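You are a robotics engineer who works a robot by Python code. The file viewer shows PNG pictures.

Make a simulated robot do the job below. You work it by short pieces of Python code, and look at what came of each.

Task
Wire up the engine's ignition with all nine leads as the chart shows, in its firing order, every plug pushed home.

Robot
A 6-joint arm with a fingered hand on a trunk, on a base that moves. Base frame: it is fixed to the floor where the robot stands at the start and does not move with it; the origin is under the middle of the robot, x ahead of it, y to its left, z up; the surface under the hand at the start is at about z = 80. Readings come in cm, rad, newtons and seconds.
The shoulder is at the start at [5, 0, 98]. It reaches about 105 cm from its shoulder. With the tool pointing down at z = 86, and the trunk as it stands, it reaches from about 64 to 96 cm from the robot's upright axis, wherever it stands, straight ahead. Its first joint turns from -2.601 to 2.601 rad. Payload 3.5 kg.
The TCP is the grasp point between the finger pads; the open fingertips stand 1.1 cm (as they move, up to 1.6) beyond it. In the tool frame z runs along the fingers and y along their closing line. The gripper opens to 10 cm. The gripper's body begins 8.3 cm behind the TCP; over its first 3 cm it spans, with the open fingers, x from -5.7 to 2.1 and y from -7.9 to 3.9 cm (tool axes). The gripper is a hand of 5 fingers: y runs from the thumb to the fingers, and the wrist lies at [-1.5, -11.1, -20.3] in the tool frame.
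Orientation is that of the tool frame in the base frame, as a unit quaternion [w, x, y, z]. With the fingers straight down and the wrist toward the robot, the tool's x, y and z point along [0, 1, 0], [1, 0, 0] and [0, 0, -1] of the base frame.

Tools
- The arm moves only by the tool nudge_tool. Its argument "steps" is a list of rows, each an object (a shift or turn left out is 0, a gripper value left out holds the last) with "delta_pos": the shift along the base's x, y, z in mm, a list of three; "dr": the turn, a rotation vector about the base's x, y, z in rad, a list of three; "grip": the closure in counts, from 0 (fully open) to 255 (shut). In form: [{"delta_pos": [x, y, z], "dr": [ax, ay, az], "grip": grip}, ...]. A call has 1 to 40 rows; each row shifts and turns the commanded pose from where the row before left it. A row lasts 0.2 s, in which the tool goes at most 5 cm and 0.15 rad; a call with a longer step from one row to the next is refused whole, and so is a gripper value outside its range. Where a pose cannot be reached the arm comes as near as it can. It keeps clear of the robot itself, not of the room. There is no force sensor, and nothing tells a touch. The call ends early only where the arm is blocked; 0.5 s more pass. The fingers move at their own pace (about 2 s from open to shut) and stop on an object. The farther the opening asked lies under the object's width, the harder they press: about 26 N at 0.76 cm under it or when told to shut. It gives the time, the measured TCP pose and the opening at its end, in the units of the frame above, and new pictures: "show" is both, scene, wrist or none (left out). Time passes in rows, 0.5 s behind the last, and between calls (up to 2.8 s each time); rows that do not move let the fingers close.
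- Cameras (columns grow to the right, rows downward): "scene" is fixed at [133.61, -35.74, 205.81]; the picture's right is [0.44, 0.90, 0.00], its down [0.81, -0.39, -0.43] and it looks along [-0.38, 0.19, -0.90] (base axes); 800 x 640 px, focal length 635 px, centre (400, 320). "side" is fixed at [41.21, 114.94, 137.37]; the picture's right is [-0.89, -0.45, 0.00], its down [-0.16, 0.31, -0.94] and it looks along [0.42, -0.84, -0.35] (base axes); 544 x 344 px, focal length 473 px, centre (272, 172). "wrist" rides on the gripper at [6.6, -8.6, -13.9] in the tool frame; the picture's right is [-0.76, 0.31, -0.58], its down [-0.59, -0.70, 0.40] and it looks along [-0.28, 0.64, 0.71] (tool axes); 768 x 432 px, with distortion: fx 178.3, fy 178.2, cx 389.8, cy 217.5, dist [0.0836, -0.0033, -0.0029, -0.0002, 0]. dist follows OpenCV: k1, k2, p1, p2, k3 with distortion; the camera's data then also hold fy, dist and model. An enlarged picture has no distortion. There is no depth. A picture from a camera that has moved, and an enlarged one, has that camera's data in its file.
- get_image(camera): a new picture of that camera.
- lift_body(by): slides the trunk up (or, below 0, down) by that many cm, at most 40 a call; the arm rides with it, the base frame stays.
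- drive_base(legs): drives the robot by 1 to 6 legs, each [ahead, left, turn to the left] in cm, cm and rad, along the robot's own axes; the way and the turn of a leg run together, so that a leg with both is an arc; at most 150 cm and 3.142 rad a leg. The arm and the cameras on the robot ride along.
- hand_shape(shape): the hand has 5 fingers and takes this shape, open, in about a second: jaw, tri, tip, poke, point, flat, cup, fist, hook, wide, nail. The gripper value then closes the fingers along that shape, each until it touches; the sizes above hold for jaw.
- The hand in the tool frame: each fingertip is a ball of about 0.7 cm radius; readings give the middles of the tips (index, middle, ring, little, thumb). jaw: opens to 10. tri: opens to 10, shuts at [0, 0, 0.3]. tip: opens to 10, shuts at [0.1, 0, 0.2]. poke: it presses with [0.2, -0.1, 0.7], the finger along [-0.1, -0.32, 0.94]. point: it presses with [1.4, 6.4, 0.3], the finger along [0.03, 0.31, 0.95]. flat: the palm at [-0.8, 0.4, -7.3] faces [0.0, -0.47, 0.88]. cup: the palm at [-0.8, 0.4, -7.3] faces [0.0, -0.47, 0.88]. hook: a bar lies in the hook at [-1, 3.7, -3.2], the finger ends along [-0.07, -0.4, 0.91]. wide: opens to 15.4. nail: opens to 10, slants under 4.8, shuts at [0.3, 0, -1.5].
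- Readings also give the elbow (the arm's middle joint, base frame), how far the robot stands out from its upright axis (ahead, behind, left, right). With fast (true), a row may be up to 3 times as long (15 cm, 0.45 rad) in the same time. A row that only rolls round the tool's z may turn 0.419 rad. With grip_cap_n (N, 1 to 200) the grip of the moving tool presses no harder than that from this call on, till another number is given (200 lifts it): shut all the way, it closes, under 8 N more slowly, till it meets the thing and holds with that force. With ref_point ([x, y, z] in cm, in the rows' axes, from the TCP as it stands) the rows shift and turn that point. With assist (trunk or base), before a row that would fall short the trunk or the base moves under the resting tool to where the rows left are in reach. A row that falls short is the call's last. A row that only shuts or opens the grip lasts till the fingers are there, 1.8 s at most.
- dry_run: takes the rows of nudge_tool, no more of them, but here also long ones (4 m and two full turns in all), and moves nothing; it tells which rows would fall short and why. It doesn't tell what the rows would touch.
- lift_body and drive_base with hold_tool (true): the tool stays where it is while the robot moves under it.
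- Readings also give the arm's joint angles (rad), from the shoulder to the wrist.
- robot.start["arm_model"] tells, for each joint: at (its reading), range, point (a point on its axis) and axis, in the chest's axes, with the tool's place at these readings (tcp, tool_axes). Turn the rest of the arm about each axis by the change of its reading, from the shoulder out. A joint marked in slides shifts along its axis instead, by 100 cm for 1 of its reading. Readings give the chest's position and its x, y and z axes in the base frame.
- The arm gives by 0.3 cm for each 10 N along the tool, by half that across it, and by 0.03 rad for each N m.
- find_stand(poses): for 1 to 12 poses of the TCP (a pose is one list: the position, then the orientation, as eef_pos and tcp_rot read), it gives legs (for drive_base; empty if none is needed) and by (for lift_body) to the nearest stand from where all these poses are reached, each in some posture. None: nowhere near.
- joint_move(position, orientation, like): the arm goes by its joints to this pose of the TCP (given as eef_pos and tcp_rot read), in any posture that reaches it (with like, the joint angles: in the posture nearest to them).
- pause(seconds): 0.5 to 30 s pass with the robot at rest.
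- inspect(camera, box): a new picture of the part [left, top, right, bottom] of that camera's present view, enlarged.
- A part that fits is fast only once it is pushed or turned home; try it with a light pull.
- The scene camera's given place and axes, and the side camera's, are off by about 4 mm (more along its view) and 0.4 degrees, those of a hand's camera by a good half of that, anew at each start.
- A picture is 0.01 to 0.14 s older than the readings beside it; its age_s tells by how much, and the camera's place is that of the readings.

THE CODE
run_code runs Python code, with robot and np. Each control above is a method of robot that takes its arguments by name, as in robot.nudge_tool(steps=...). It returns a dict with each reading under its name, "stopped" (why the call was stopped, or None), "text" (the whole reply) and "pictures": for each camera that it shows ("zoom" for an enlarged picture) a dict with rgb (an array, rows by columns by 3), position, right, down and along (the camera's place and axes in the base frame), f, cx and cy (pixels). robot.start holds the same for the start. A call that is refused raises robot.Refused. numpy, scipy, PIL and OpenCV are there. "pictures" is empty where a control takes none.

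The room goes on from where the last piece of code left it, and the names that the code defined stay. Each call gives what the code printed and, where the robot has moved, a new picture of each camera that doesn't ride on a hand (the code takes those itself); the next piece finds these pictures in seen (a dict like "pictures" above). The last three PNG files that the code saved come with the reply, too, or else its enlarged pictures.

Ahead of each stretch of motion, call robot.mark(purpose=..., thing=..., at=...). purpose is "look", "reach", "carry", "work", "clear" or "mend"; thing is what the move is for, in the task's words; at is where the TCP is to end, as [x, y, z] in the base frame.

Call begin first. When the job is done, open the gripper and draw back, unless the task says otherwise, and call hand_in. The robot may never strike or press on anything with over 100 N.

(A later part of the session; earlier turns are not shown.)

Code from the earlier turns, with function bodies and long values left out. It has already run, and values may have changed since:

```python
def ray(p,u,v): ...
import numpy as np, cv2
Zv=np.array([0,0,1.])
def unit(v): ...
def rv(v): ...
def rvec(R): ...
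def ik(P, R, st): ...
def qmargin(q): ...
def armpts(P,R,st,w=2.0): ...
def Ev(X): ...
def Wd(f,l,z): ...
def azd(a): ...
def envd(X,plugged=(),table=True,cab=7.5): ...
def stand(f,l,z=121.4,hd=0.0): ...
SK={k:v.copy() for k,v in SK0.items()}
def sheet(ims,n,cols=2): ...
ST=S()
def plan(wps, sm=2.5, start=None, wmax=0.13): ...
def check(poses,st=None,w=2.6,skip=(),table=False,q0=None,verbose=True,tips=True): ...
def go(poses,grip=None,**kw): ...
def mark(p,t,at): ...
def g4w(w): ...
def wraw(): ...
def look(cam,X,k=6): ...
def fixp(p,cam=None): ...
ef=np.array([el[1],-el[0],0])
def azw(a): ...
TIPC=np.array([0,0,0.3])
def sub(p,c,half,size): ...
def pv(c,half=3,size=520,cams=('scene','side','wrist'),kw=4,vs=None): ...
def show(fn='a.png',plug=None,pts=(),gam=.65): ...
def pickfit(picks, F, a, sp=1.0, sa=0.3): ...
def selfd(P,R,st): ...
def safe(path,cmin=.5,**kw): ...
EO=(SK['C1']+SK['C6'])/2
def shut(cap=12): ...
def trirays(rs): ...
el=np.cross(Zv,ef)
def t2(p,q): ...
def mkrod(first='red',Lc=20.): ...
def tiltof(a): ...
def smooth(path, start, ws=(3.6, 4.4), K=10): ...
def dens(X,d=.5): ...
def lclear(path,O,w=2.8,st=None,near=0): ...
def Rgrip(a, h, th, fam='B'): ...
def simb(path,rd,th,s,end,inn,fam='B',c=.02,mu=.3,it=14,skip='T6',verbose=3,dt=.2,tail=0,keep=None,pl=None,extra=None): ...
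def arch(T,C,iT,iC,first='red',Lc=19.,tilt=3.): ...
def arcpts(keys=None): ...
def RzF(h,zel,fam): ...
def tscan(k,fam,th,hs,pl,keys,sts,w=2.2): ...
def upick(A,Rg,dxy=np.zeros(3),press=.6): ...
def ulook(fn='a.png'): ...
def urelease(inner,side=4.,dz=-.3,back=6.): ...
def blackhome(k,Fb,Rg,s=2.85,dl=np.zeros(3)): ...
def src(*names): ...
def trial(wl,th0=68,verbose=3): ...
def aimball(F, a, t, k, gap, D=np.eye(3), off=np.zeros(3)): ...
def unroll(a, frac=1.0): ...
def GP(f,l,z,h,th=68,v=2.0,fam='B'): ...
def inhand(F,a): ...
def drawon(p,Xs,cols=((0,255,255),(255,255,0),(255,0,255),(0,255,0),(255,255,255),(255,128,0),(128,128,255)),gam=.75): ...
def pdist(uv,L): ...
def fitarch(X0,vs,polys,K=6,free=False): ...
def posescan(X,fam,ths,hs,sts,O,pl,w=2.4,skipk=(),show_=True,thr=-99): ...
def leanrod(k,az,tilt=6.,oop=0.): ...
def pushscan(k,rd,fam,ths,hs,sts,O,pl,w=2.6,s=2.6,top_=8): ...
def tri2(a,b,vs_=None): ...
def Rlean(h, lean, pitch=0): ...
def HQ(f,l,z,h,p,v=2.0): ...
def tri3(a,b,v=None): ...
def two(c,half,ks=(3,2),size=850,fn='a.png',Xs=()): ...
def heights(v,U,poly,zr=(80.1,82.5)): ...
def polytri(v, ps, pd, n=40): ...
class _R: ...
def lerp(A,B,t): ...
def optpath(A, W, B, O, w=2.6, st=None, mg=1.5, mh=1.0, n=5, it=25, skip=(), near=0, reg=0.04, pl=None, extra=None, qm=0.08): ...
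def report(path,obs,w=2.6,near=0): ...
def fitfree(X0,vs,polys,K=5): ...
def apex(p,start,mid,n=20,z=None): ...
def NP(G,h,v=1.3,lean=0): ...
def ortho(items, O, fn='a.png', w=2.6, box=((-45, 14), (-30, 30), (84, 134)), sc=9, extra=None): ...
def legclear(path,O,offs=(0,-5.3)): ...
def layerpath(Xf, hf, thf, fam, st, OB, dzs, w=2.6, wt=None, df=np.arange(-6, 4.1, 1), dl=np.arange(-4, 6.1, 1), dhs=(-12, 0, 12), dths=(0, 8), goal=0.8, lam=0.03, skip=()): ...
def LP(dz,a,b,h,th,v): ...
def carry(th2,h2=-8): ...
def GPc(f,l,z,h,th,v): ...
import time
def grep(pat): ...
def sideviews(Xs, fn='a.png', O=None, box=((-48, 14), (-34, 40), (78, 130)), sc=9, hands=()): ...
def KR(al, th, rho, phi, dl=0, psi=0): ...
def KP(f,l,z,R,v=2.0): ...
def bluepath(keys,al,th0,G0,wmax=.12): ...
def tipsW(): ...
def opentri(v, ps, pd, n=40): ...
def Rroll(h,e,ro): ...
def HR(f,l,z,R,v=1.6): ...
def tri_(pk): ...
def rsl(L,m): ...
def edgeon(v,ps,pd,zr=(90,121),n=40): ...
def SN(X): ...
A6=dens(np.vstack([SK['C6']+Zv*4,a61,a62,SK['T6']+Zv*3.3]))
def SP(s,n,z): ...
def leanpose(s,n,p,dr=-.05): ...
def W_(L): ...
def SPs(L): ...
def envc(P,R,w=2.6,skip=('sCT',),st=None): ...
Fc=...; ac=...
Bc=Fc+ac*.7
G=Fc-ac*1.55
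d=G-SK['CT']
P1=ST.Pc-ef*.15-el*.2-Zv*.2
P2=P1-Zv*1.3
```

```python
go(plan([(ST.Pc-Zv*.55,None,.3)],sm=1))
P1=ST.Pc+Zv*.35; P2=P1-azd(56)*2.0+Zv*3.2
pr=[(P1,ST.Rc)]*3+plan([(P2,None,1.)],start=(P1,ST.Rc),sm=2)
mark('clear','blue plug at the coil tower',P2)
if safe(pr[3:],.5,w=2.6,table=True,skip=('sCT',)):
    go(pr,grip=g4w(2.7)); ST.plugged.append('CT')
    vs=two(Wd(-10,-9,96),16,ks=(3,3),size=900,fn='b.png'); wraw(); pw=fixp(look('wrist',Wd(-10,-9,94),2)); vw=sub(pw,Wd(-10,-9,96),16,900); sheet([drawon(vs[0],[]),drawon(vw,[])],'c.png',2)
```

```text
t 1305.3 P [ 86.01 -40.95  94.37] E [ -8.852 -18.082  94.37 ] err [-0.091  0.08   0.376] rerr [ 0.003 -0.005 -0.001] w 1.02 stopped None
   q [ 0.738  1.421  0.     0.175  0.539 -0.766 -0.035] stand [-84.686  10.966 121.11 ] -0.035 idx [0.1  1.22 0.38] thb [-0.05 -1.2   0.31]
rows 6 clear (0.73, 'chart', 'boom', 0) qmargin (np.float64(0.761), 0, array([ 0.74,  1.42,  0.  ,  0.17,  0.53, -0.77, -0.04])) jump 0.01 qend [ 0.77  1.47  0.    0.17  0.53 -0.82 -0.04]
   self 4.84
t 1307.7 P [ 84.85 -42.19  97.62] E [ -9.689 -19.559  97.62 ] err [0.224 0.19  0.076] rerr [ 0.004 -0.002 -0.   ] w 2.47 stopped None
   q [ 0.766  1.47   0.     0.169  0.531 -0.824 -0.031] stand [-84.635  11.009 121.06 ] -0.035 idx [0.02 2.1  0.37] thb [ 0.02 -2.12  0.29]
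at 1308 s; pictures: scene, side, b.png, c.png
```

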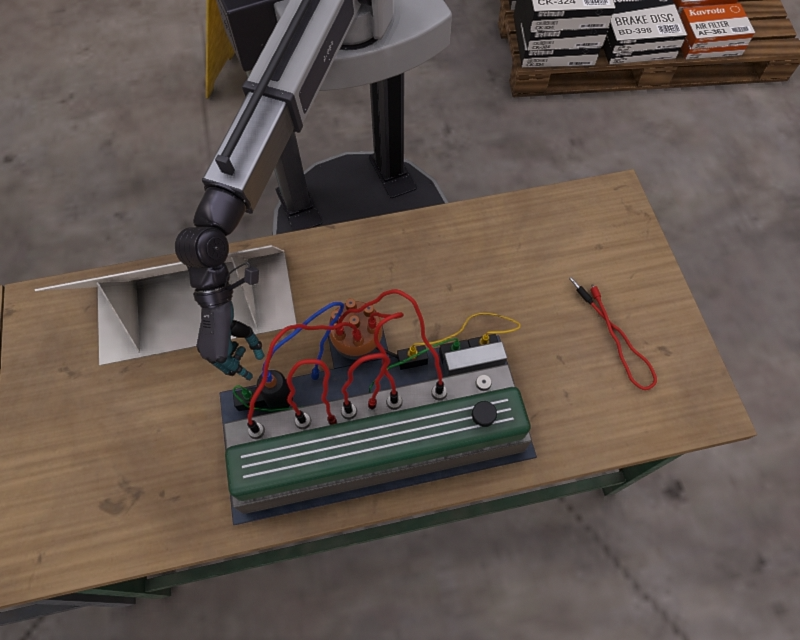

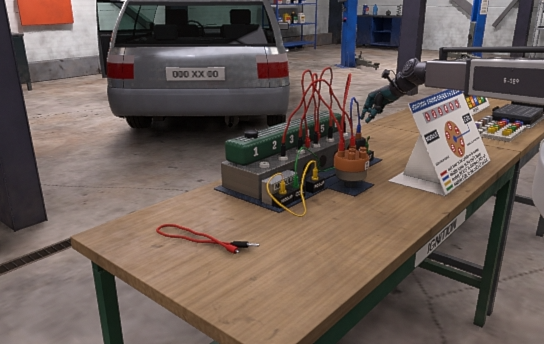

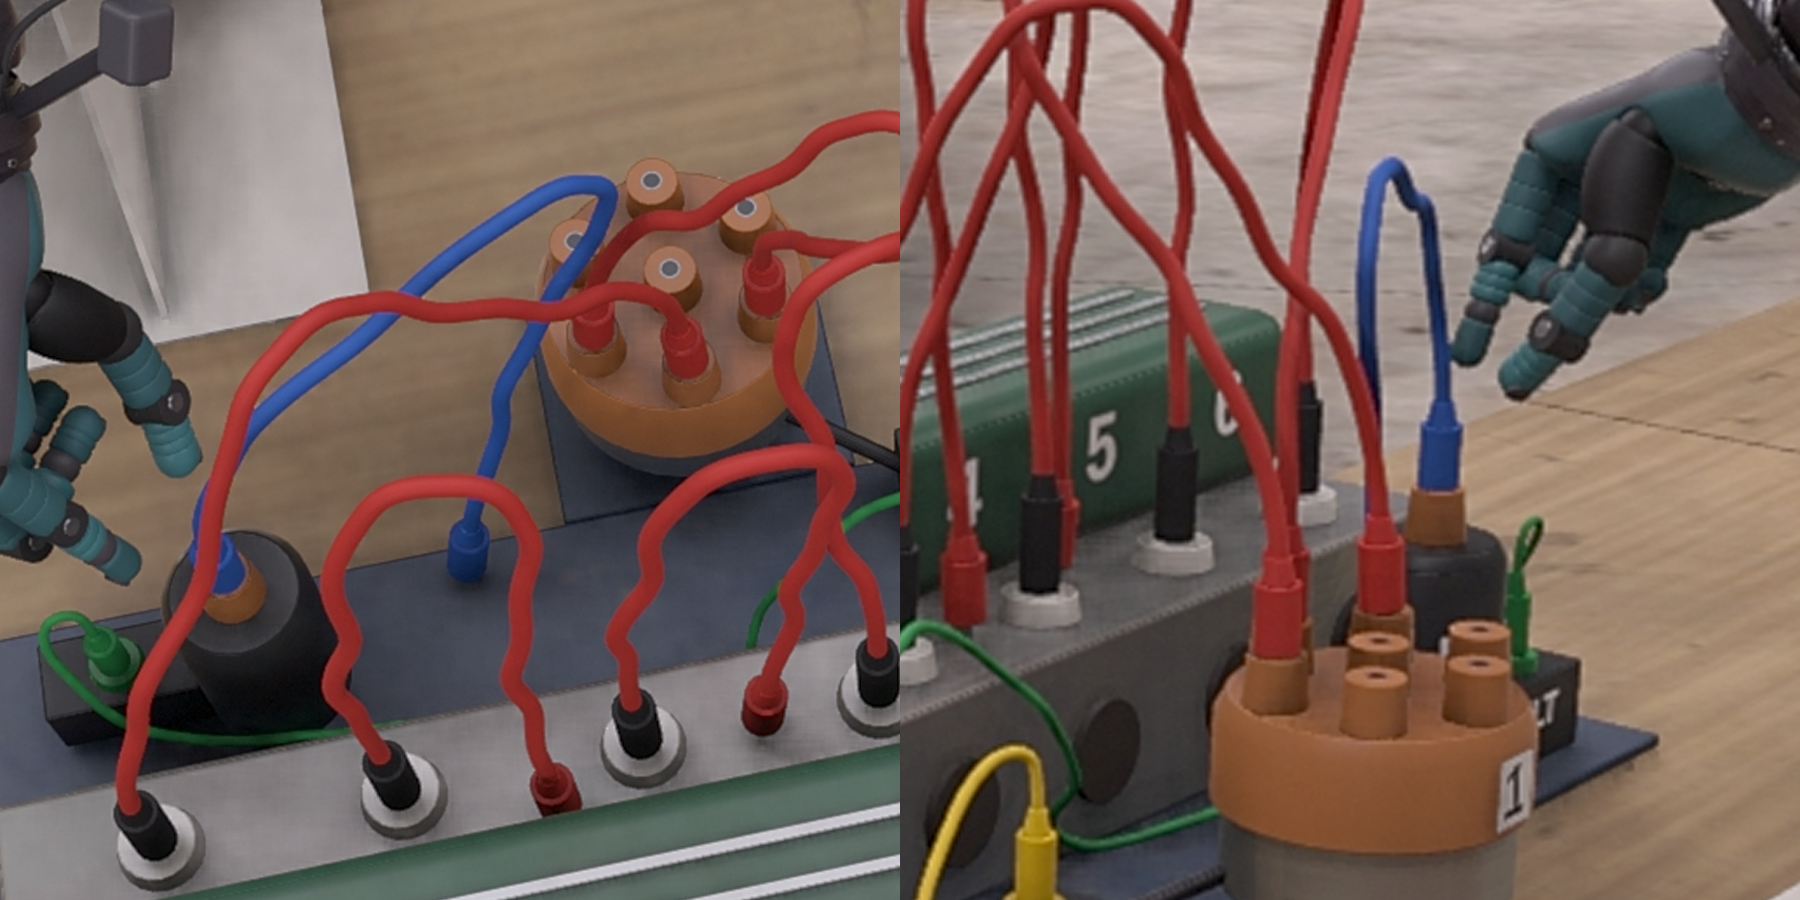

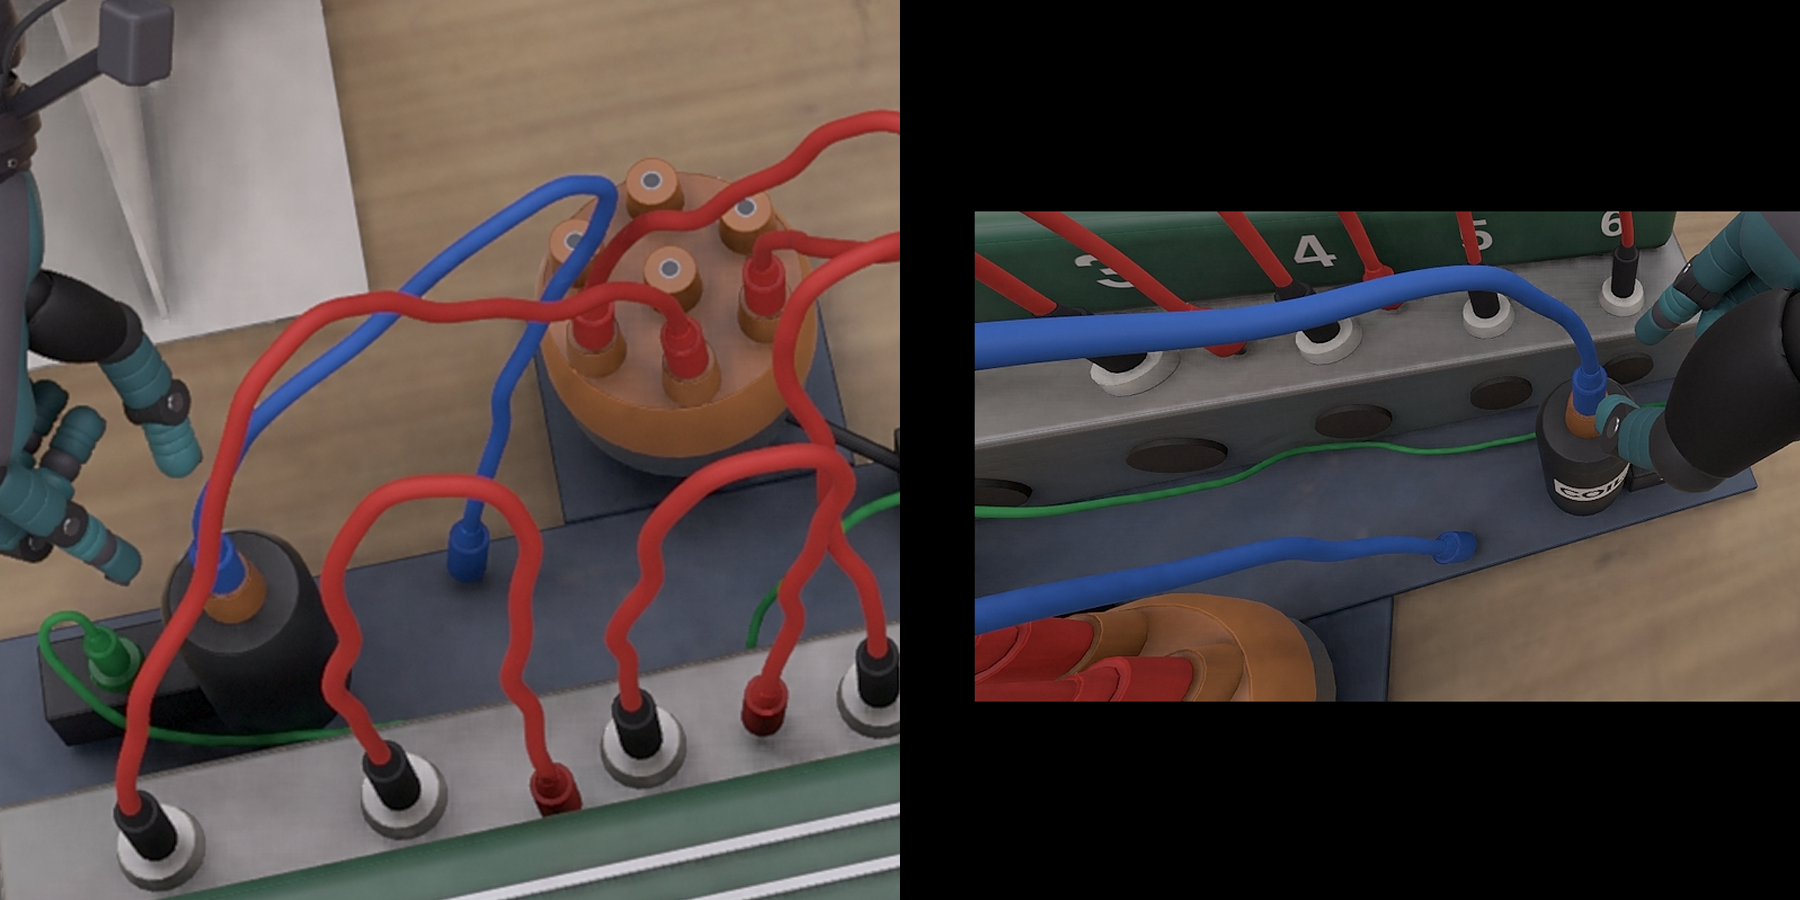

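```python
vsw=[vs[0],vw]
Ff=trirays([ray(vs[0],466,567),ray(vw,1461-900,547)]); Fr=trirays([ray(vs[0],470,534),ray(vw,1450-900,547)]); print(Ev(Ff[0]).round(2),Ff[1],Ev(Fr[0]).round(2),Fr[1])
g1=opentri(vs,[(215,500),(240,440),(280,400),(340,350),(400,290),(460,240),(520,200),(575,185),(605,190)],[(1443,430),(1441,380),(1437,300),(1430,230),(1422,200),(1410,200),(1400,175),(1390,163),(1378,180)])
g2=opentri(vsw,[(530,345),(505,390),(498,430),(480,490),(472,520)],[(975,612),(1100,585),(1200,566),(1300,545),(1370,547),(1445,547)])
print(Ev(g1)[::2].round(1).tolist()); print(Ev(g2)[::2].round(1).tolist())
for Lc in (13,14,15,16,17):
    rd=mkrod('blue',Lc); rd.hand=None; rd.settle(SK['CT'],-Zv,azd(108),ST.plugged,'CT',it=40,mu=0,end=(Ff[0],unit(Ff[0]-Fr[0]))); rd.settle(SK['CT'],-Zv,azd(108),ST.plugged,'CT',it=150,mu=1.)
    print(Lc,*rd.info(),'fit',np.linalg.norm(dens(rd.X,.2)[None]-g1[:,None],axis=2).min(1).mean().round(2))
```

```text
[[-11.14  -9.99  81.48]] [0.1, 0.1] [[-11.51  -9.66  83.73]] [0.1, 0.1]
miss [0.03 1.19]
miss [0.02 0.04]
[[-8.5, -16.9, 99.6], [-8.9, -16.0, 101.4], [-9.2, -14.9, 103.0], [-9.8, -13.3, 104.1], [-10.6, -11.6, 104.7], [-11.6, -9.9, 105.1], [-12.6, -8.2, 105.5], [-13.2, -6.4, 106.1], [-13.4, -4.8, 107.3], [-13.9, -2.9, 107.1]]
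[[-12.9, -5.5, 97.1], [-12.5, -6.5, 95.3], [-12.1, -7.1, 93.5], [-12.0, -7.6, 91.5], [-11.9, -8.1, 89.6], [-11.8, -8.6, 87.7], [-11.6, -9.1, 85.8]]
13 free plug F [-11.6, -10.4, 80.7] az 26 el -42 top [-17.5, -18.0, 100.7] M [-34.0, -433.0, 47.0] fit 8.92
14 free plug F [-11.2, -9.9, 81.0] az -50 el -70 top [-16.4, -3.7, 105.6] M [-381.0, -201.0, 8.0] fit 2.16
15 free plug F [-11.2, -9.9, 81.0] az -50 el -71 top [-16.3, -3.8, 105.8] M [-458.0, -235.0, 10.0] fit 2.02
16 free plug F [-11.2, -12.8, 82.0] az -66 el -63 top [-15.7, -3.5, 105.7] M [-545.0, -268.0, 10.0] fit 1.77
17 free plug F [-10.1, -13.1, 84.8] az -65 el -64 top [-14.7, -3.5, 108.4] M [-588.0, -275.0, 6.0] fit 0.95
at 1308 s; pictures: none, as the robot has not moved
```

```python
F2b=Ff[0]; a2b=unit(Ff[0]-Fr[0]); print(tiltof(a2b))
OR=np.vstack([A6,arcpts(['2','3'])]); Bl=dens(np.vstack([SK['CT']+Zv*3.5,g1,Wd(-14,-2.3,105),Wd(-13.5,-4,100.5),g2]))
sts=[stand(f,l,121.) for f,l in ((-84.6,11),(-84,22),(-82,32))]
res=[]
for h in range(-30,125,10):
  for e in (55,62,70,77,84):
    for ro in (-12,0,12,24):
        R=RzF(h,e,'B'); R=rv(azd(h)*np.radians(ro))@R      # ro>0 leans the hand to the index side
        at=R.T@a2b; th=np.degrees(np.arctan2(at[2],-at[0])); sk=np.degrees(np.arcsin(at[1]))
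        if th>75 or th<45 or abs(sk)>25: continue
        P=F2b-a2b*1.55-R@TIPC; best=None
        for st in sts:
            qm=max(qmargin(q) for q in ik(P,R,st)[:1])
            if qm<.05: continue
            c=envc(P,R,2.6,skip=(),st=st)
            if c[0]<-.5: continue
            o=lclear([(P,R)],OR,2.6,st); sc=min(c[0],1.2)+.25*min(o[0],0)-.02*abs(sk)
            if best is None or sc>best[0]+.05: best=(round(sc,2),h,e,ro,'th %.0f skew %.0f'%(th,sk),Ev([st[0],st[1],0])[0][:2].round().tolist(),c,o[:2],lclear([(P,R)],Bl,2.6,st,near=4)[:2])
        if best: res.append(best)
res.sort(key=lambda x:-x[0])
for r_ in res[:16]: print(*r_)
```

```text
[ 9.2 -8.3]
1.19 40 62 -12 th 64 skew 0 [-85.0, 11.0] (1.4, 'dist', 'thb') (3.5, 'cam') (1.9, 'idx')
0.99 40 55 -12 th 57 skew 0 [-82.0, 32.0] (1.0, 'chart', 'boom') (4.6, 'cam') (2.2, 'idx')
0.99 50 70 -12 th 70 skew 0 [-85.0, 11.0] (1.0, 'chart', 'boom') (3.4, 'cam') (1.6, 'idx')
0.96 30 55 0 th 59 skew 12 [-85.0, 11.0] (1.2, 'chart', 'boom') (1.9, 'cam') (2.3, 'thb')
0.96 30 62 0 th 66 skew 12 [-85.0, 11.0] (1.2, 'dist', 'thb') (0.2, 'cam') (1.9, 'cam')
0.9 30 55 -12 th 59 skew -0 [-85.0, 11.0] (0.9, 'dist', 'thb') (3.6, 'cam') (2.1, 'idx')
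0.78 40 70 0 th 72 skew 12 [-85.0, 11.0] (1.1, 'coil', 'plm') (-0.3, 'cam') (1.5, 'thb')
0.67 10 62 12 th 70 skew 22 [-85.0, 11.0] (1.1, 'sT4', 'fln') (0.6, 'cam') (-1.2, 'cam')
0.56 30 70 0 th 74 skew 12 [-85.0, 11.0] (1.0, 'sT4', 'fln') (-0.8, 'cam') (1.2, 'thb')
0.54 20 62 12 th 68 skew 23 [-85.0, 11.0] (1.0, 'coil', 'plm') (1.1, 'cam') (-0.6, 'cam')
0.49 40 70 -12 th 72 skew 0 [-85.0, 11.0] (0.5, 'sT4', 'fln') (2.6, 'cam') (1.7, 'idx')
0.48 20 55 0 th 61 skew 11 [-85.0, 11.0] (0.7, 'sT4', 'fln') (0.7, 'cam') (2.2, 'mid')
0.47 10 55 12 th 63 skew 22 [-85.0, 11.0] (0.9, 'sT4', 'fln') (1.0, 'cam') (0.1, 'cam')
0.44 20 55 12 th 61 skew 23 [-85.0, 11.0] (0.9, 'chart', 'boom') (1.9, 'cam') (1.2, 'cam')
0.3 60 77 -12 th 74 skew 0 [-84.0, 22.0] (0.3, 'chart', 'boom') (3.8, 'cam') (1.2, 'plm')
0.2 30 62 -12 th 66 skew -0 [-85.0, 11.0] (0.2, 'sT4', 'fln') (2.8, 'cam') (1.9, 'idx')
at 1308 s; pictures: none, as the robot has not moved
```

```python
def allc(P,R,w=2.6,k=4,st=None):
    X,r,n=armpts(P,R,st or ST.st,w); D=envd(X,ST.plugged,True,cab=3.4); return sorted((round(float((d-r).min()),1),kk,str(n[(d-r).argmin()])) for kk,d in D.items())[:k]
for h,th in ((36,62),(38,64),(40,64),(42,66)):
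    R=Rgrip(a2b,h,th); P=F2b-a2b*1.55-R@TIPC; print(h,th,allc(P,R),ik(P,R,ST.st)[0][3:].round(2))
Rg=Rgrip(a2b,38,64); TG=np.array([0.02,.05,.34]); Pg=F2b-a2b*1.55-Rg@TG; Ppre=Pg+Zv*3.0-azd(38)*.9
pa=plan([(Wd(-13,-17,99),RzF(48,63,'B'),1.6),(Wd(-14.3,-11.2,95.5),Rg,1.6),(Pg+Zv*7-azd(38)*1.3,Rg,1.5),(Ppre,Rg,1.2)],sm=2)
print(safe(pa,.5,w=2.7,table=True),lclear(pa,Bl,2.7),lclear(pa,OR,2.7))
Ru=RzF(0,64,'B')
pc=smooth(plan([(Pg+Zv*5-azd(38)*.6,Rg,1.2),KP(-13,-10.3,93,RzF(36,64,'B'),1.6),KP(-17.2,-8.3,96.6,RzF(25,64,'B'),1.6),KP(-20,-3.8,96.6,RzF(10,64,'B'),1.4),KP(-19.5,-.3,96.4,Ru,1.2),KP(-17.2,0,96.0,Ru,.8)],sm=0,start=(Pg,Rg),wmax=.09),(Pg,Rg),(2.5,))
check(pc,w=1.3,table=True,q0=ik(Pg,Rg,ST.st)[0]); print(lclear(pc,OR,1.3))
rd=mkrod('blue',16.); rd.hand=None; end=(SK['CT'],-Zv,azd(108))
rd.settle(F2b,a2b,azd(-70),(),'CT',it=1,mu=0); F0=rd.X[-2].copy(); a0=rd.Rs[-1][:,0].copy(); sd=rd.sdf; rd.sdf=lambda X,pl:np.full(len(X),9.)
for u in np.linspace(0,1,8)[1:]: rd.settle(F2b,a2b,azd(-70),(),'CT',it=16,mu=0,end=(F0+(SK['CT']-F0)*u,unit(a0+(-Zv-a0)*u),azd(108)))
rd.settle(F2b,a2b,azd(-70),(),'CT',it=60,mu=0,end=end); del rd.sdf; print(*rd.info())
keep=[]; th,rdE=simb(pc,rd,64,1.55,end,Rg.T@azd(-70),c=.01,skip='CT',verbose=3,tail=3,keep=keep,extra=OR[::2])
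sideviews([rd.X]+keep[::2],O=OR,box=((-40,8),(-30,16),(78,125)),sc=12,hands=[(*pc[-1],ST.st,1.3)])
```

```text
36 62 [(1.1, 'dist', 'thb'), (1.7, 'sT4', 'fln'), (1.8, 'coil', 'mid'), (1.9, 'table', 'thb')] [ 0.1  -0.56 -0.18  1.25]
38 64 [(1.2, 'dist', 'thb'), (1.5, 'sT4', 'fln'), (1.7, 'coil', 'mid'), (1.9, 'table', 'thb')] [ 0.1  -0.48 -0.21  1.13]
40 64 [(1.3, 'dist', 'thb'), (1.7, 'coil', 'mid'), (1.8, 'sT4', 'fln'), (1.9, 'table', 'thb')] [ 0.1  -0.33 -0.2   0.94]
42 66 [(1.3, 'dist', 'thb'), (1.6, 'coil', 'mid'), (1.7, 'sT4', 'fln'), (1.9, 'table', 'thb')] [ 0.11 -0.29 -0.22  0.86]
rows 17 clear (-1.35, 'chart', 'fln', 7) qmargin (np.float64(0.246), 8, array([ 0.57,  1.35,  0.  ,  0.05, -0.15, -0.38,  0.77])) jump 0.16 qend [ 0.54  1.2   0.    0.09 -0.35 -0.24  0.99]
   self 4.88
False (0.7, 'thb', 13, [-11.8, -8.6, 87.8]) (4.1, 'cam', 16, [-14.6, -2.4, 99.2])
rows 24 clear (0.08, 'chart', 'boom', 7) qmargin (np.float64(0.036), 15, array([ 0.35,  1.43,  0.  ,  0.01, -0.61, -0.9 ,  1.64])) jump 0.13 qend [ 0.22  1.43  0.    0.05 -0.73 -1.1   1.94]
(1.7, 'idx', 22, [-14.9, -3.1, 96.3])
free plug F [-8.5, -18.0, 92.5] az -63 el -88 top [-15.7, -3.9, 106.3] M [-90.0, -19.0, -5.0]
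 3 [-11.9 -10.   86.6] h   16 zel  59 M [-33. -27. -23.] th  63.7 tilt [ 9.  -8.5] top [-16.  -5. 110.] gap 4.0
 6 [-12.6 -10.3  90.7] h   25 zel  62 M [ 14. -14.   2.] th  63.6 tilt [ 4.3 -4.5] top [-14.  -9. 115.] gap 4.1
 9 [-14.7  -9.6  94.6] h   32 zel  64 M [137. -35.  52.] th  63.5 tilt [-0.3 -0.3] top [-11. -13. 117.] gap 4.0
12 [-17.7  -7.5  96.8] h   23 zel  64 M [ 260. -124.   93.] th  62.9 tilt [-0.8 -0.3] top [-11. -14. 118.] gap 4.6
15 [-19.8  -4.1  96.9] h   11 zel  64 M [ 312. -209.  106.] th  61.8 tilt [-1.7 -0.3] top [-12. -12. 117.] gap 4.7
18 [-19.5  -0.8  96.7] h    2 zel  64 M [ 337. -253.  121.] th  60.4 tilt [-3.1 -0.1] top [-11.  -9. 117.] gap 3.3
21 [-17.7  -0.   96.3] h    0 zel  64 M [ 331. -214.  133.] th  59.0 tilt [-4.6  0. ] top [-10.  -9. 116.] gap 2.2
24 [-17.3   0.   96.3] h    0 zel  64 M [ 323. -204.  139.] th  57.8 tilt [-5.8  0. ] top [ -9.  -9. 116.] gap 1.8
26 [-17.3   0.   96.3] h    0 zel  64 M [ 318. -203.  143.] th  56.9 tilt [-6.6  0. ] top [ -9.  -9. 116.] gap 1.7
at 1308 s; pictures: a.png
```

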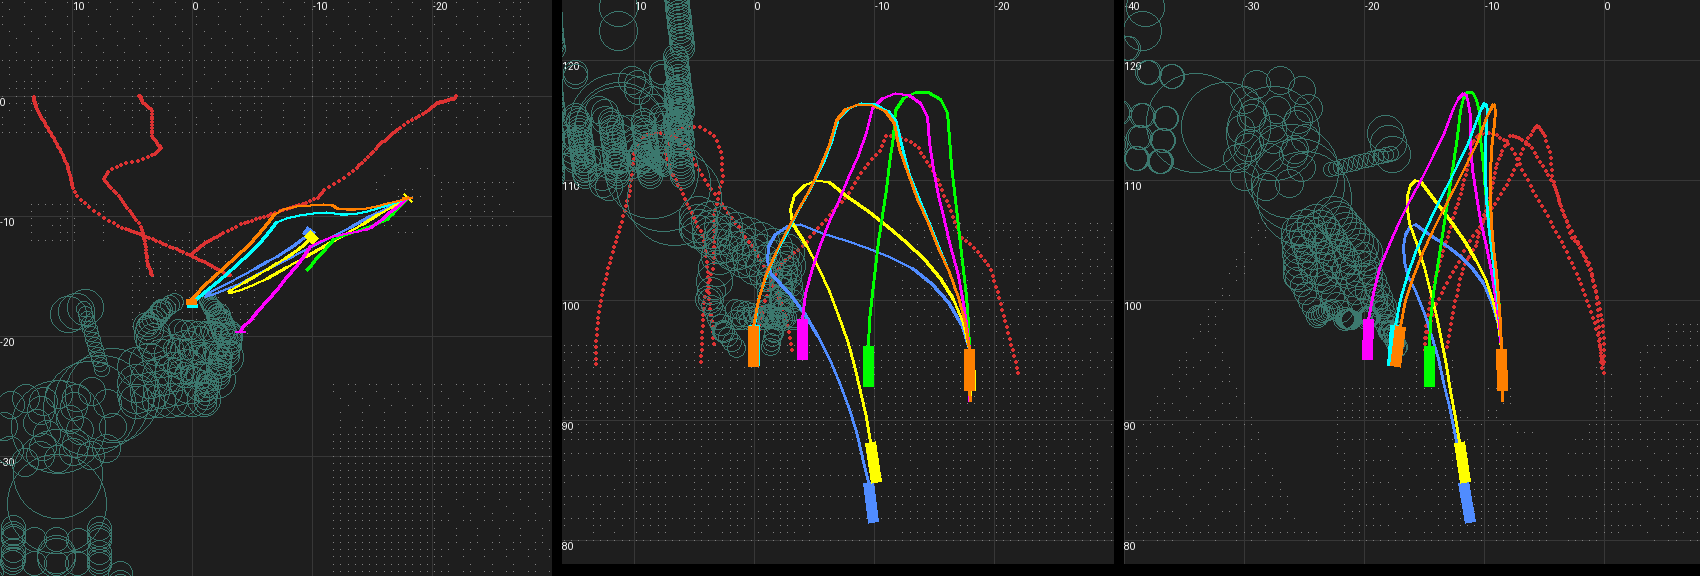

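```python
open('lib46.py','w').write('''
from scipy.spatial import cKDTree
from scipy.optimize import minimize
from scipy.ndimage import map_coordinates
def mkgrid(pl):
    global GR
    o=np.array([-50.,-40,79]); d=.4; sh=(170,200,85); G=np.zeros(sh,np.float32)
    for i in range(0,sh[0],10):
        g=np.mgrid[i:i+10,0:sh[1],0:sh[2]].reshape(3,-1).T*d+o; X=EO+g[:,:1]*ef+g[:,1:2]*el+g[:,2:]*Zv
        G[i:i+10]=np.min(list(envd(X,pl,True,cab=3.4).values()),0).reshape(10,sh[1],sh[2])
    GR=(o,d,G,np.array(sh))
def gsd(X):
    o,d,G,sh=GR; Q=(Ev(X)-o)/d; C=np.clip(Q,0,sh-1); return map_coordinates(G,C.T,order=1)+np.linalg.norm(Q-C,axis=1)*d
def posecost(P,R,w,soft,m,st,extra=None):
    X,r,n=armpts(P,R,st,w); e=np.clip(m-(gsd(X)-r),0,None); c=6*e.max()**2+.05*(e**2).sum()
    for T,wt,mm,near in soft:
        e=np.clip(mm-(T.query(X,distance_upper_bound=8)[0].clip(0,8)-r-.35),0,None)
        if near: e[np.linalg.norm(X-P,axis=1)<near]=0
        c+=wt*(e.max()**2+.01*(e**2).sum())
    q=ik(P,R,st)[0]; c+=300*max(0,.1-qmargin(q))**2+20*max(0,.22-abs(q[5]))**2+2*max(0,1.5-selfd(P,R,st))**2
    return c+(extra(P,R) if extra else 0)
def optpath(poses,w=2.7,soft=(),m=1.5,st=None,lam=.02,sweeps=4,extra=None,rw=12.,sub_=2):
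    # moves the inner poses so as to keep clear and stay short; the two ends are fixed
    st=st or ST.st; A=[(np.array(P,float),R) for P,R in poses]
    def mid(a,b,t): return a[0]+(b[0]-a[0])*t,rv(rvec(b[1]@a[1].T)*t)@a[1]
    def d2(a,b): return ((a[0]-b[0])**2).sum()+rw**2*(rvec(a[1]@b[1].T)**2).sum()
    for s in range(sweeps):
        for i in (range(1,len(A)-1) if s%2==0 else range(len(A)-2,0,-1)):
            def f(x):
                c=(A[i][0]+x[:3],rv(x[3:]/rw)@A[i][1]); v=posecost(*c,w,soft,m,st,extra)+lam*(d2(c,A[i-1])+d2(c,A[i+1]))
                for nb in (A[i-1],A[i+1]):
                    for k in range(1,sub_): v+=.5*posecost(*mid(c,nb,k/sub_),w,soft,m,st,extra)
                return v
            x=minimize(f,np.zeros(6),method='L-BFGS-B',bounds=[(-3,3)]*6,options={'maxiter':7,'eps':.05}).x
            A[i]=(A[i][0]+x[:3],rv(x[3:]/rw)@A[i][1])
    return A
def desc(A):
    for P,R in A: print('   ',Ev(P)[0].round(1),'h %.0f e %.0f yel %.0f'%(azw(R[:,2])+13.7,-np.degrees(np.arcsin(R[2,2])),np.degrees(np.arcsin(R[2,1]))))
''')
exec(open('lib46.py').read())
t0=time.time(); mkgrid(ST.plugged); print(time.time()-t0)
TB,TR=cKDTree(Bl),cKDTree(OR)
init=[(ST.Pc,ST.Rc),(Wd(-12,-17.5,100),RzF(46,65,'B')),(Wd(-14,-13,99),RzF(36,66,'B')),(Wd(-14,-10.5,95),RzF(32,66,'B')),(Pg+Zv*7.5-azd(38)*1.3,Rg),(Pg+Zv*5-azd(38)*1.1,Rg),(Ppre,Rg)]
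A=optpath(init,2.7,soft=[(TB,3,1.2,0),(TR,2,1.,0)]); desc(A); print(time.time()-t0)
pa=plan([(P,R,1.5) for P,R in A[1:]],sm=1.5,wmax=.11); print(safe(pa,.5,w=2.7,table=True),lclear(pa,Bl,2.7),lclear(pa,OR,2.7))
```

```text
23.50496530532837
    [ -9.9 -19.8  97.5] h 56 e 61 yel 0
    [-12.3 -17.8  97.5] h 45 e 65 yel 1
    [-12.6 -15.2  96.4] h 34 e 69 yel 1
    [-12.6 -12.9  94.1] h 18 e 69 yel 6
    [-13.  -11.7  91.2] h 9 e 65 yel 10
    [-13.4 -11.1  88.7] h 10 e 63 yel 12
    [-12.3 -10.3  86.3] h 16 e 59 yel 12
65.70225834846497
rows 14 clear (0.92, 'pCT', 'idx', 1) qmargin (np.float64(0.371), 10, array([ 0.52,  1.26,  0.  ,  0.07, -0.54, -0.38,  1.17])) jump 0.19 qend [ 0.54  1.2   0.    0.09 -0.35 -0.24  0.99]
   self 4.94
True (0.8, 'thb', 13, [-11.6, -9.1, 85.8]) (3.8, 'cam', 9, [-13.9, -1.1, 102.4])
at 1308 s; pictures: scene, side
```

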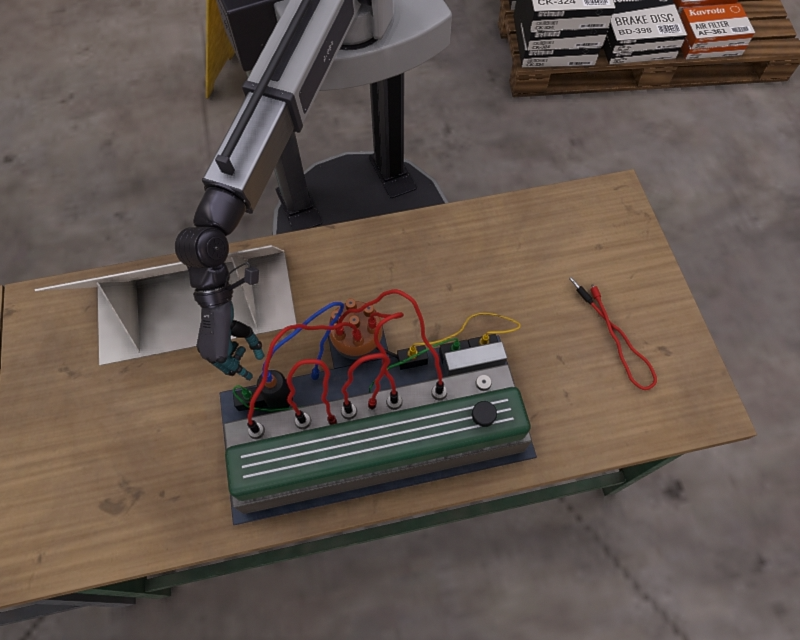

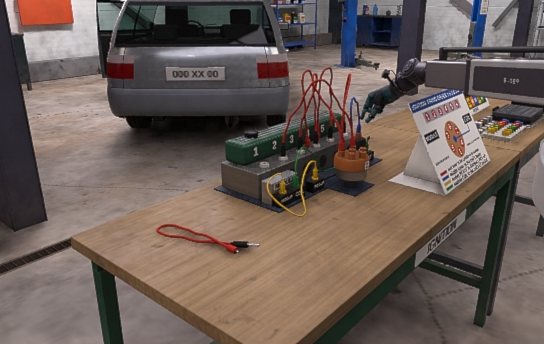

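```python
mark('reach','blue lead, second plug',Pg)
pa=plan([(P,R,1.2) for P,R in A[1:]],sm=1.5,wmax=.09)
go(pa)
pv(F2b-a2b*2.2,3.6,size=620,kw=4,cams=('scene','wrist')); show('a.png',(F2b,a2b,'blue'),pts=tipsW(),gam=.55)
```

```text
t 1311.4 P [ 84.63 -32.66  86.42] E [-12.133 -10.345  86.42 ] err [ 0.164 -0.043  0.151] rerr [-0.001 -0.004 -0.004] w 2.47 stopped None
   q [ 0.539  1.204  0.     0.087 -0.363 -0.243  1.005] stand [-84.644  11.048 121.06 ] -0.035 idx [0.02 2.1  0.37] thb [ 0.02 -2.12  0.29]
at 1311 s; pictures: scene, side, a.png
```

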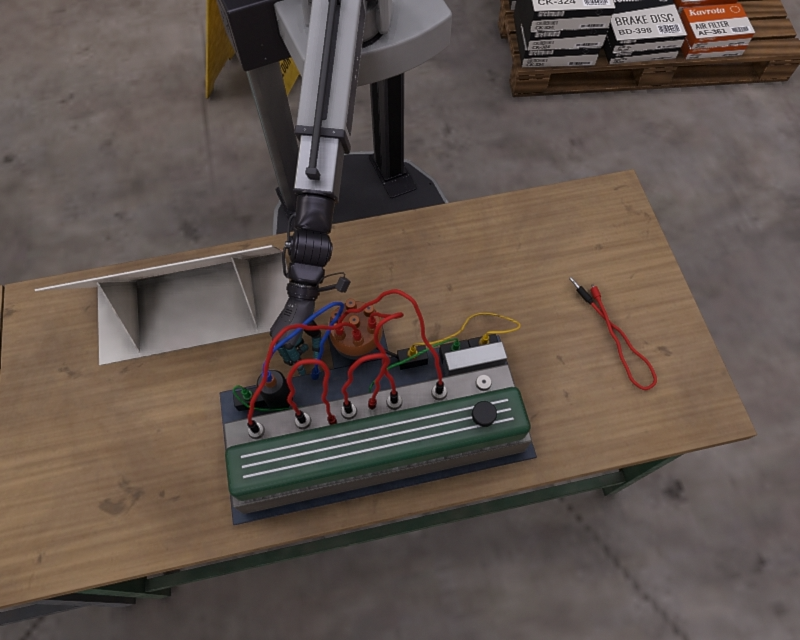

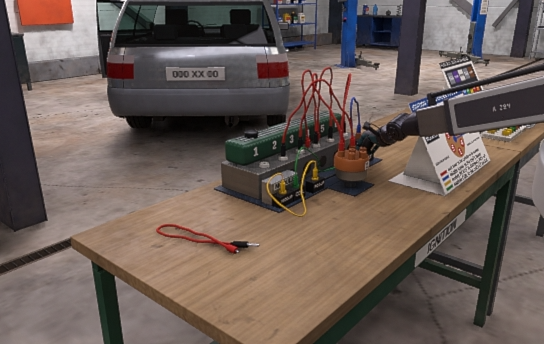

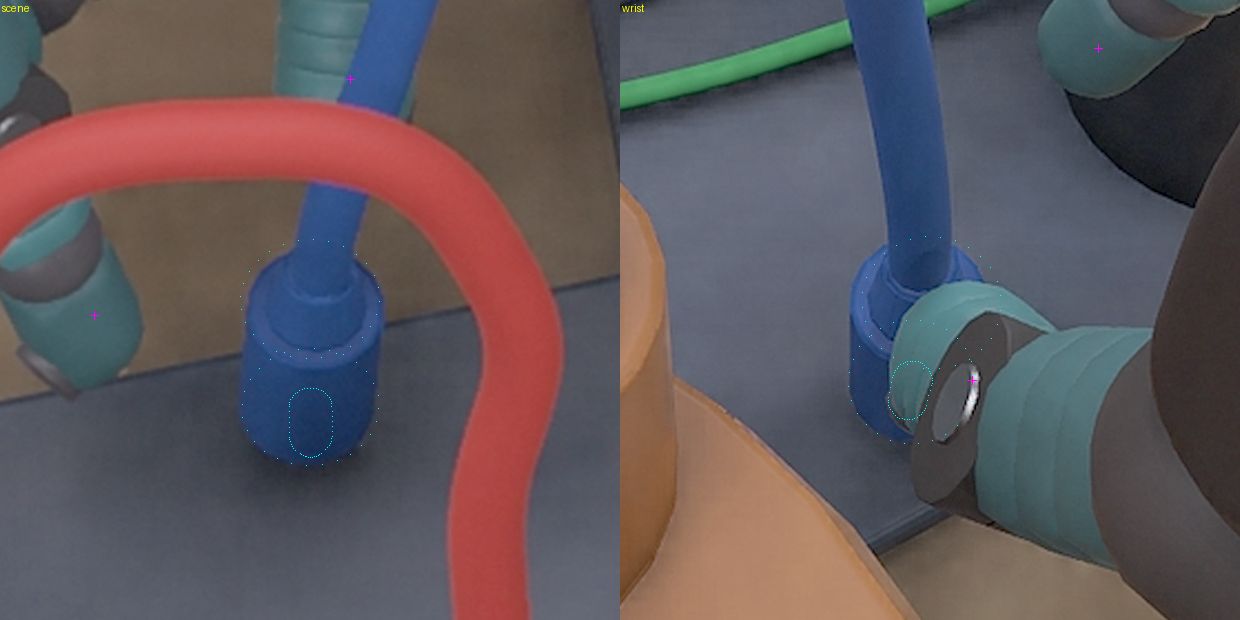

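```python
F2b,a2b=pickfit([(0,309,402),(-2.35,314,307),(0,910,381),(-2.35,917,301)],F2b,a2b,sp=.15,sa=.1); print(Ev(F2b).round(2),tiltof(a2b))
Pg=F2b-a2b*1.5-Rg@TG
pa=plan([(Pg,Rg,.8)],sm=1.5)
if safe(pa,.5,w=2.7,table=True):
    go(pa); pv(F2b-a2b*1.5,3.0,size=620,kw=4,cams=('scene','wrist')); show('a.png',(F2b,a2b,'blue'),pts=tipsW()+[F2b-a2b*1.5],gam=.55)
```

```text
resid [0.03, 0.05, 0.03, 0.05]
[[-11.16  -9.97  81.5 ]] [  6.4 -10. ]
rows 6 clear (1.08, 'dist', 'thb', 3) qmargin (np.float64(0.44), 0, array([ 0.54,  1.2 ,  0.  ,  0.09, -0.36, -0.24,  1.  ])) jump 0.03 qend [ 0.52  1.16  0.    0.1  -0.48 -0.21  1.13]
   self 5.99
t 1312.9 P [ 85.49 -32.13  83.22] E [-11.421  -9.629  83.22 ] err [ 0.139  0.076 -0.024] rerr [ 0.001 -0.004 -0.003] w 2.47 stopped None
   q [ 0.52   1.157  0.     0.103 -0.508 -0.208  1.159] stand [-84.647  11.058 121.06 ] -0.035 idx [0.02 2.1  0.37] thb [ 0.02 -2.12  0.29]
at 1313 s; pictures: scene, side, a.png
```

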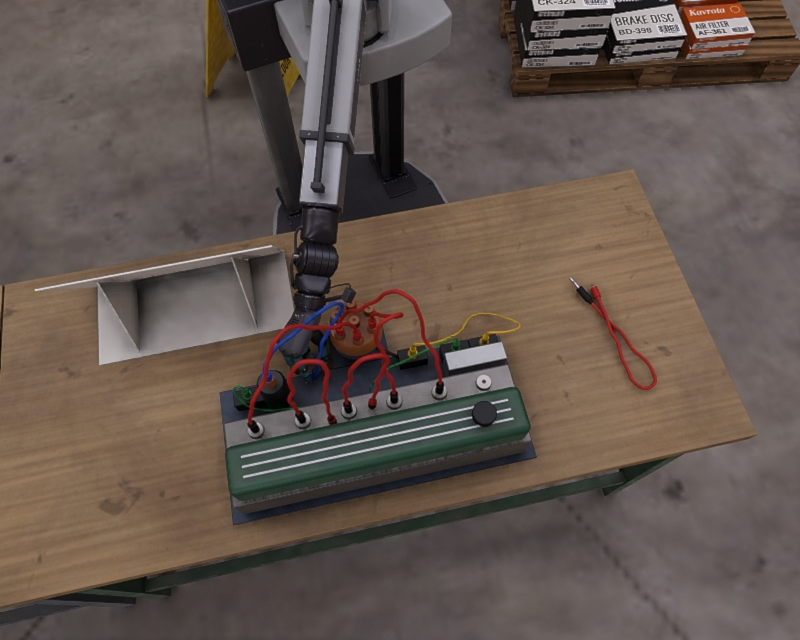

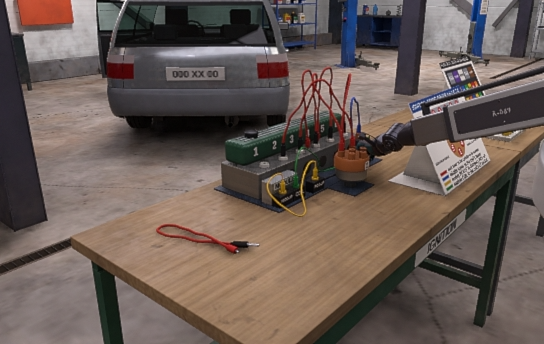

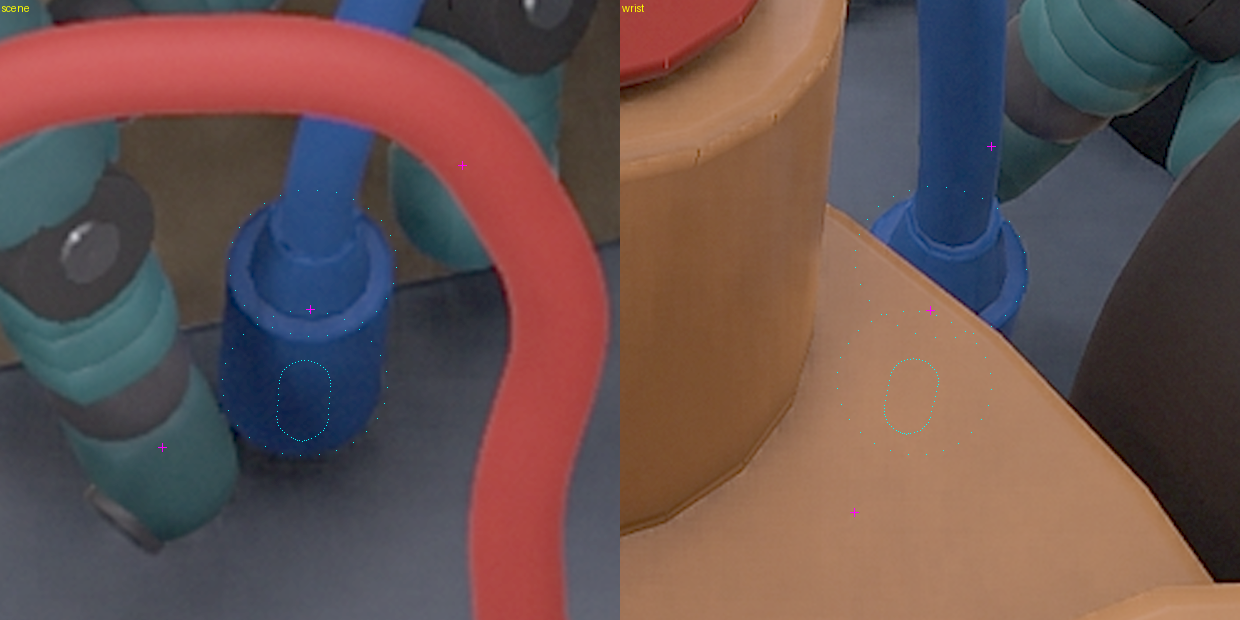

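```python
fw=unit(np.cross(ST.Rc[:,1],a2b)); fw*=np.sign(fw@ST.Rc[:,2])
go([(ST.Pc-fw*.13+Zv*.05,ST.Rc)]); shut(9)
pv(F2b-a2b*1.5,3.0,size=620,kw=4,cams=('scene','wrist')); show('a.png',(F2b,a2b,'blue'),pts=tipsW()+[F2b-a2b*1.5],gam=.55)
```

```text
t 1314.0 P [ 85.41 -32.33  83.22] E [-11.452  -9.842  83.22 ] err [ 0.177 -0.071 -0.077] rerr [ 0.001 -0.002 -0.004] w 2.47 stopped None
   q [ 0.524  1.157  0.     0.103 -0.501 -0.206  1.15 ] stand [-84.647  11.058 121.06 ] -0.035 idx [0.02 2.1  0.37] thb [ 0.02 -2.12  0.29]
t 1315.5 P [ 85.4  -32.33  83.23] E [-11.462  -9.844  83.23 ] err [ 0.167 -0.071 -0.067] rerr [ 0.001 -0.004 -0.003] w 1.66 stopped None
   q [ 0.524  1.157  0.     0.103 -0.501 -0.206  1.15 ] stand [-84.647  11.058 121.06 ] -0.035 idx [0.1  1.64 0.31] thb [-0.04 -0.99  0.25]
at 1316 s; pictures: scene, side, a.png
```

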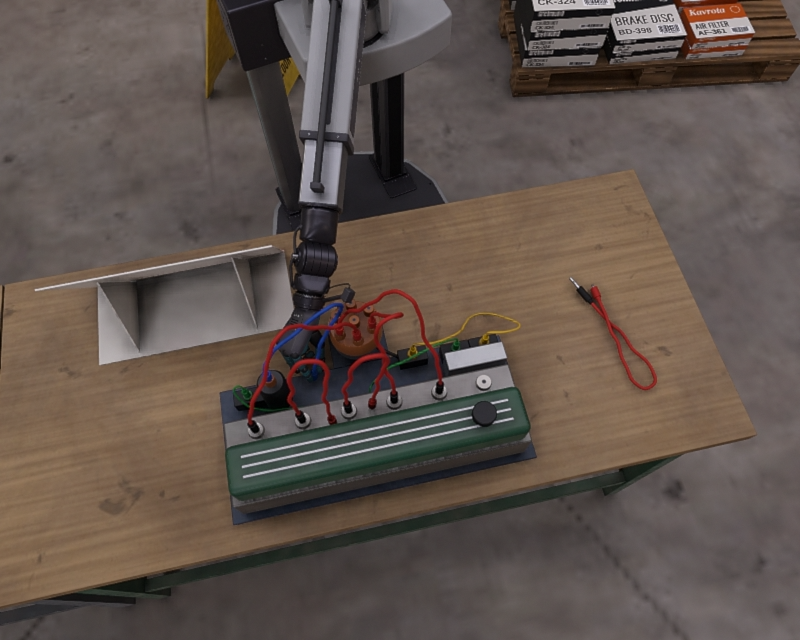

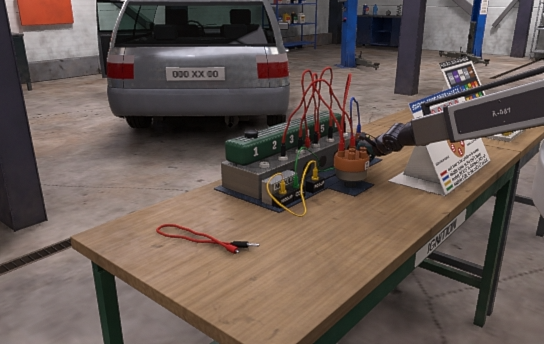

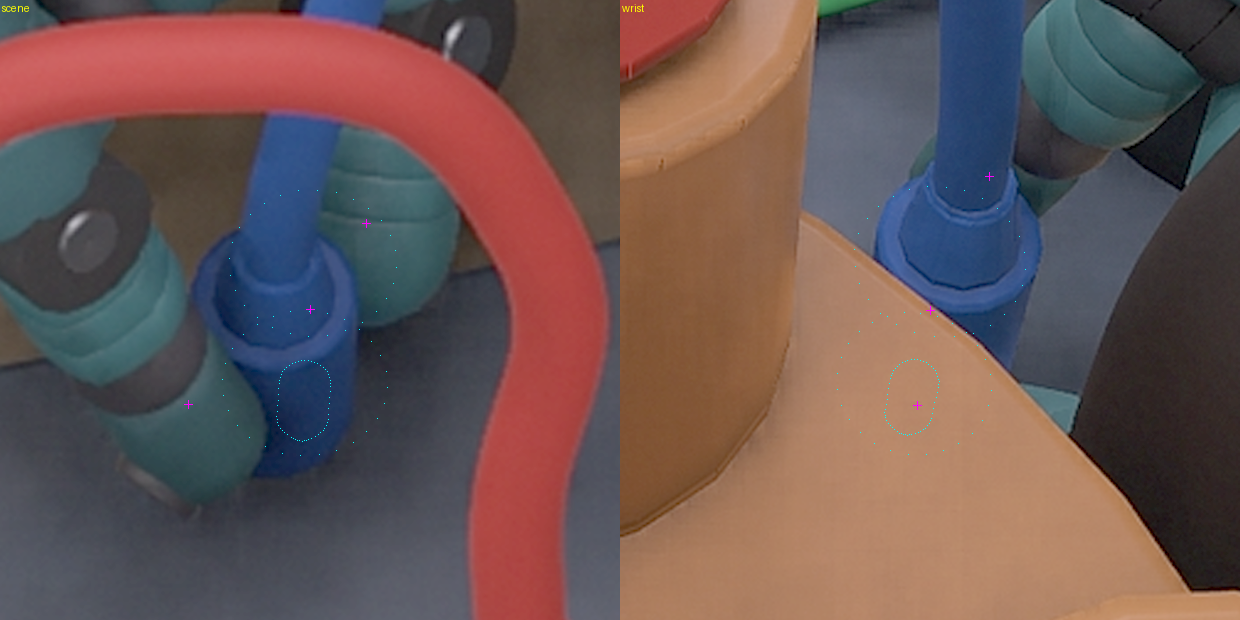

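```python
Gt=np.array([0.03,.33,.28]); at_=ST.Rc.T@a2b
def plugcost(P,R):
    X=P+(Gt+at_*np.array([-1.6,-.6,.4,1.2,2.3])[:,None])@R.T; r=np.array([.55,.8,.8,.8,.25]); e=np.clip(1.0-(gsd(X)-r),0,None); return 6*e.max()**2
def GQ(f,l,z,R): return (Wd(f,l,z)-R@Gt,R)
Ru=RzF(10,65,'B'); Pend=SK['TC']+Zv*(1.5+.95+1.0)-Ru@Gt
init=[(ST.Pc,ST.Rc),(ST.Pc+Zv*3,ST.Rc),A[5],A[4],GQ(-13.5,-10.5,95,RzF(28,68,'B')),GQ(-16.5,-8,97,RzF(28,68,'B')),GQ(-18.8,-4.2,96.6,RzF(24,66,'B')),GQ(-18.6,-1.2,96.3,RzF(15,65,'B')),(Pend,Ru)]
A2=optpath(init,1.9,soft=[(TR,2,1.,0)],m=1.4,extra=plugcost,sweeps=3); desc(A2)
pc=plan([(P,R,1.3) for P,R in A2[1:-1]]+[(Pend,Ru,.8)],sm=2,wmax=.09)
print(safe(pc,.5,w=1.8,table=True),lclear(pc,OR,1.8),max(plugcost(*p) for p in pc[2:]))
th,rdE=simb(pc,rd,64,1.55,end,Rg.T@azd(-70),c=.01,skip='CT',verbose=3,tail=0)
```

```text
[-11.6  -9.8  83.3] h 16 e 59 yel 12
    [-12.1 -10.7  86.1] h 14 e 60 yel 12
    [-12.9 -10.4  88.6] h 14 e 62 yel 10
    [-14.   -9.6  91.1] h 16 e 64 yel 7
    [-15.5  -8.2  93.3] h 18 e 65 yel 5
    [-17.3  -6.4  94.9] h 19 e 66 yel 3
    [-17.9  -4.2  96. ] h 18 e 67 yel 1
    [-18.6  -1.5  96.6] h 15 e 67 yel -0
    [-17.2   0.3  96.2] h 10 e 65 yel 0
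rows 21 clear (1.21, 'pT3', 'thb', 20) qmargin (np.float64(0.105), 15, array([ 0.33,  1.44,  0.  ,  0.02, -0.57, -0.89,  1.53])) jump 0.07 qend [ 0.25  1.43  0.    0.03 -0.66 -0.98  1.75]
   self 5.99
True (1.5, 'idx', 20, [-14.8, -2.9, 97.3]) 0.1163912545492849
 3 [-12.3 -10.6  86.8] h   14 zel  61 M [-42. -29. -30.] th  63.7 tilt [ 7.4 -8.9] top [-16.  -5. 110.] 
 6 [-13.6  -9.9  90.3] h   15 zel  63 M [ 47. -23.  11.] th  63.6 tilt [ 3.5 -7.4] top [-14.  -8. 114.] 
 9 [-15.4  -8.3  93.1] h   18 zel  65 M [158. -45.  58.] th  63.4 tilt [ 0.4 -5.3] top [-12. -11. 116.] 
12 [-17.4  -6.   95.1] h   19 zel  66 M [253. -86.  97.] th  62.9 tilt [-2.  -3.3] top [-11. -11. 117.] 
15 [-18.3  -2.6  96.4] h   16 zel  67 M [ 330. -126.  131.] th  62.3 tilt [-4.  -1.5] top [-11. -10. 117.] 
18 [-17.6  -0.3  96.3] h   12 zel  66 M [ 362. -135.  150.] th  61.4 tilt [-3.9 -0.7] top [-10.  -9. 117.] 
20 [-17.2   0.3  96.2] h   10 zel  65 M [ 366. -131.  156.] th  60.9 tilt [-3.8 -0.7] top [-10.  -9. 116.]
at 1316 s; pictures: scene, side
```

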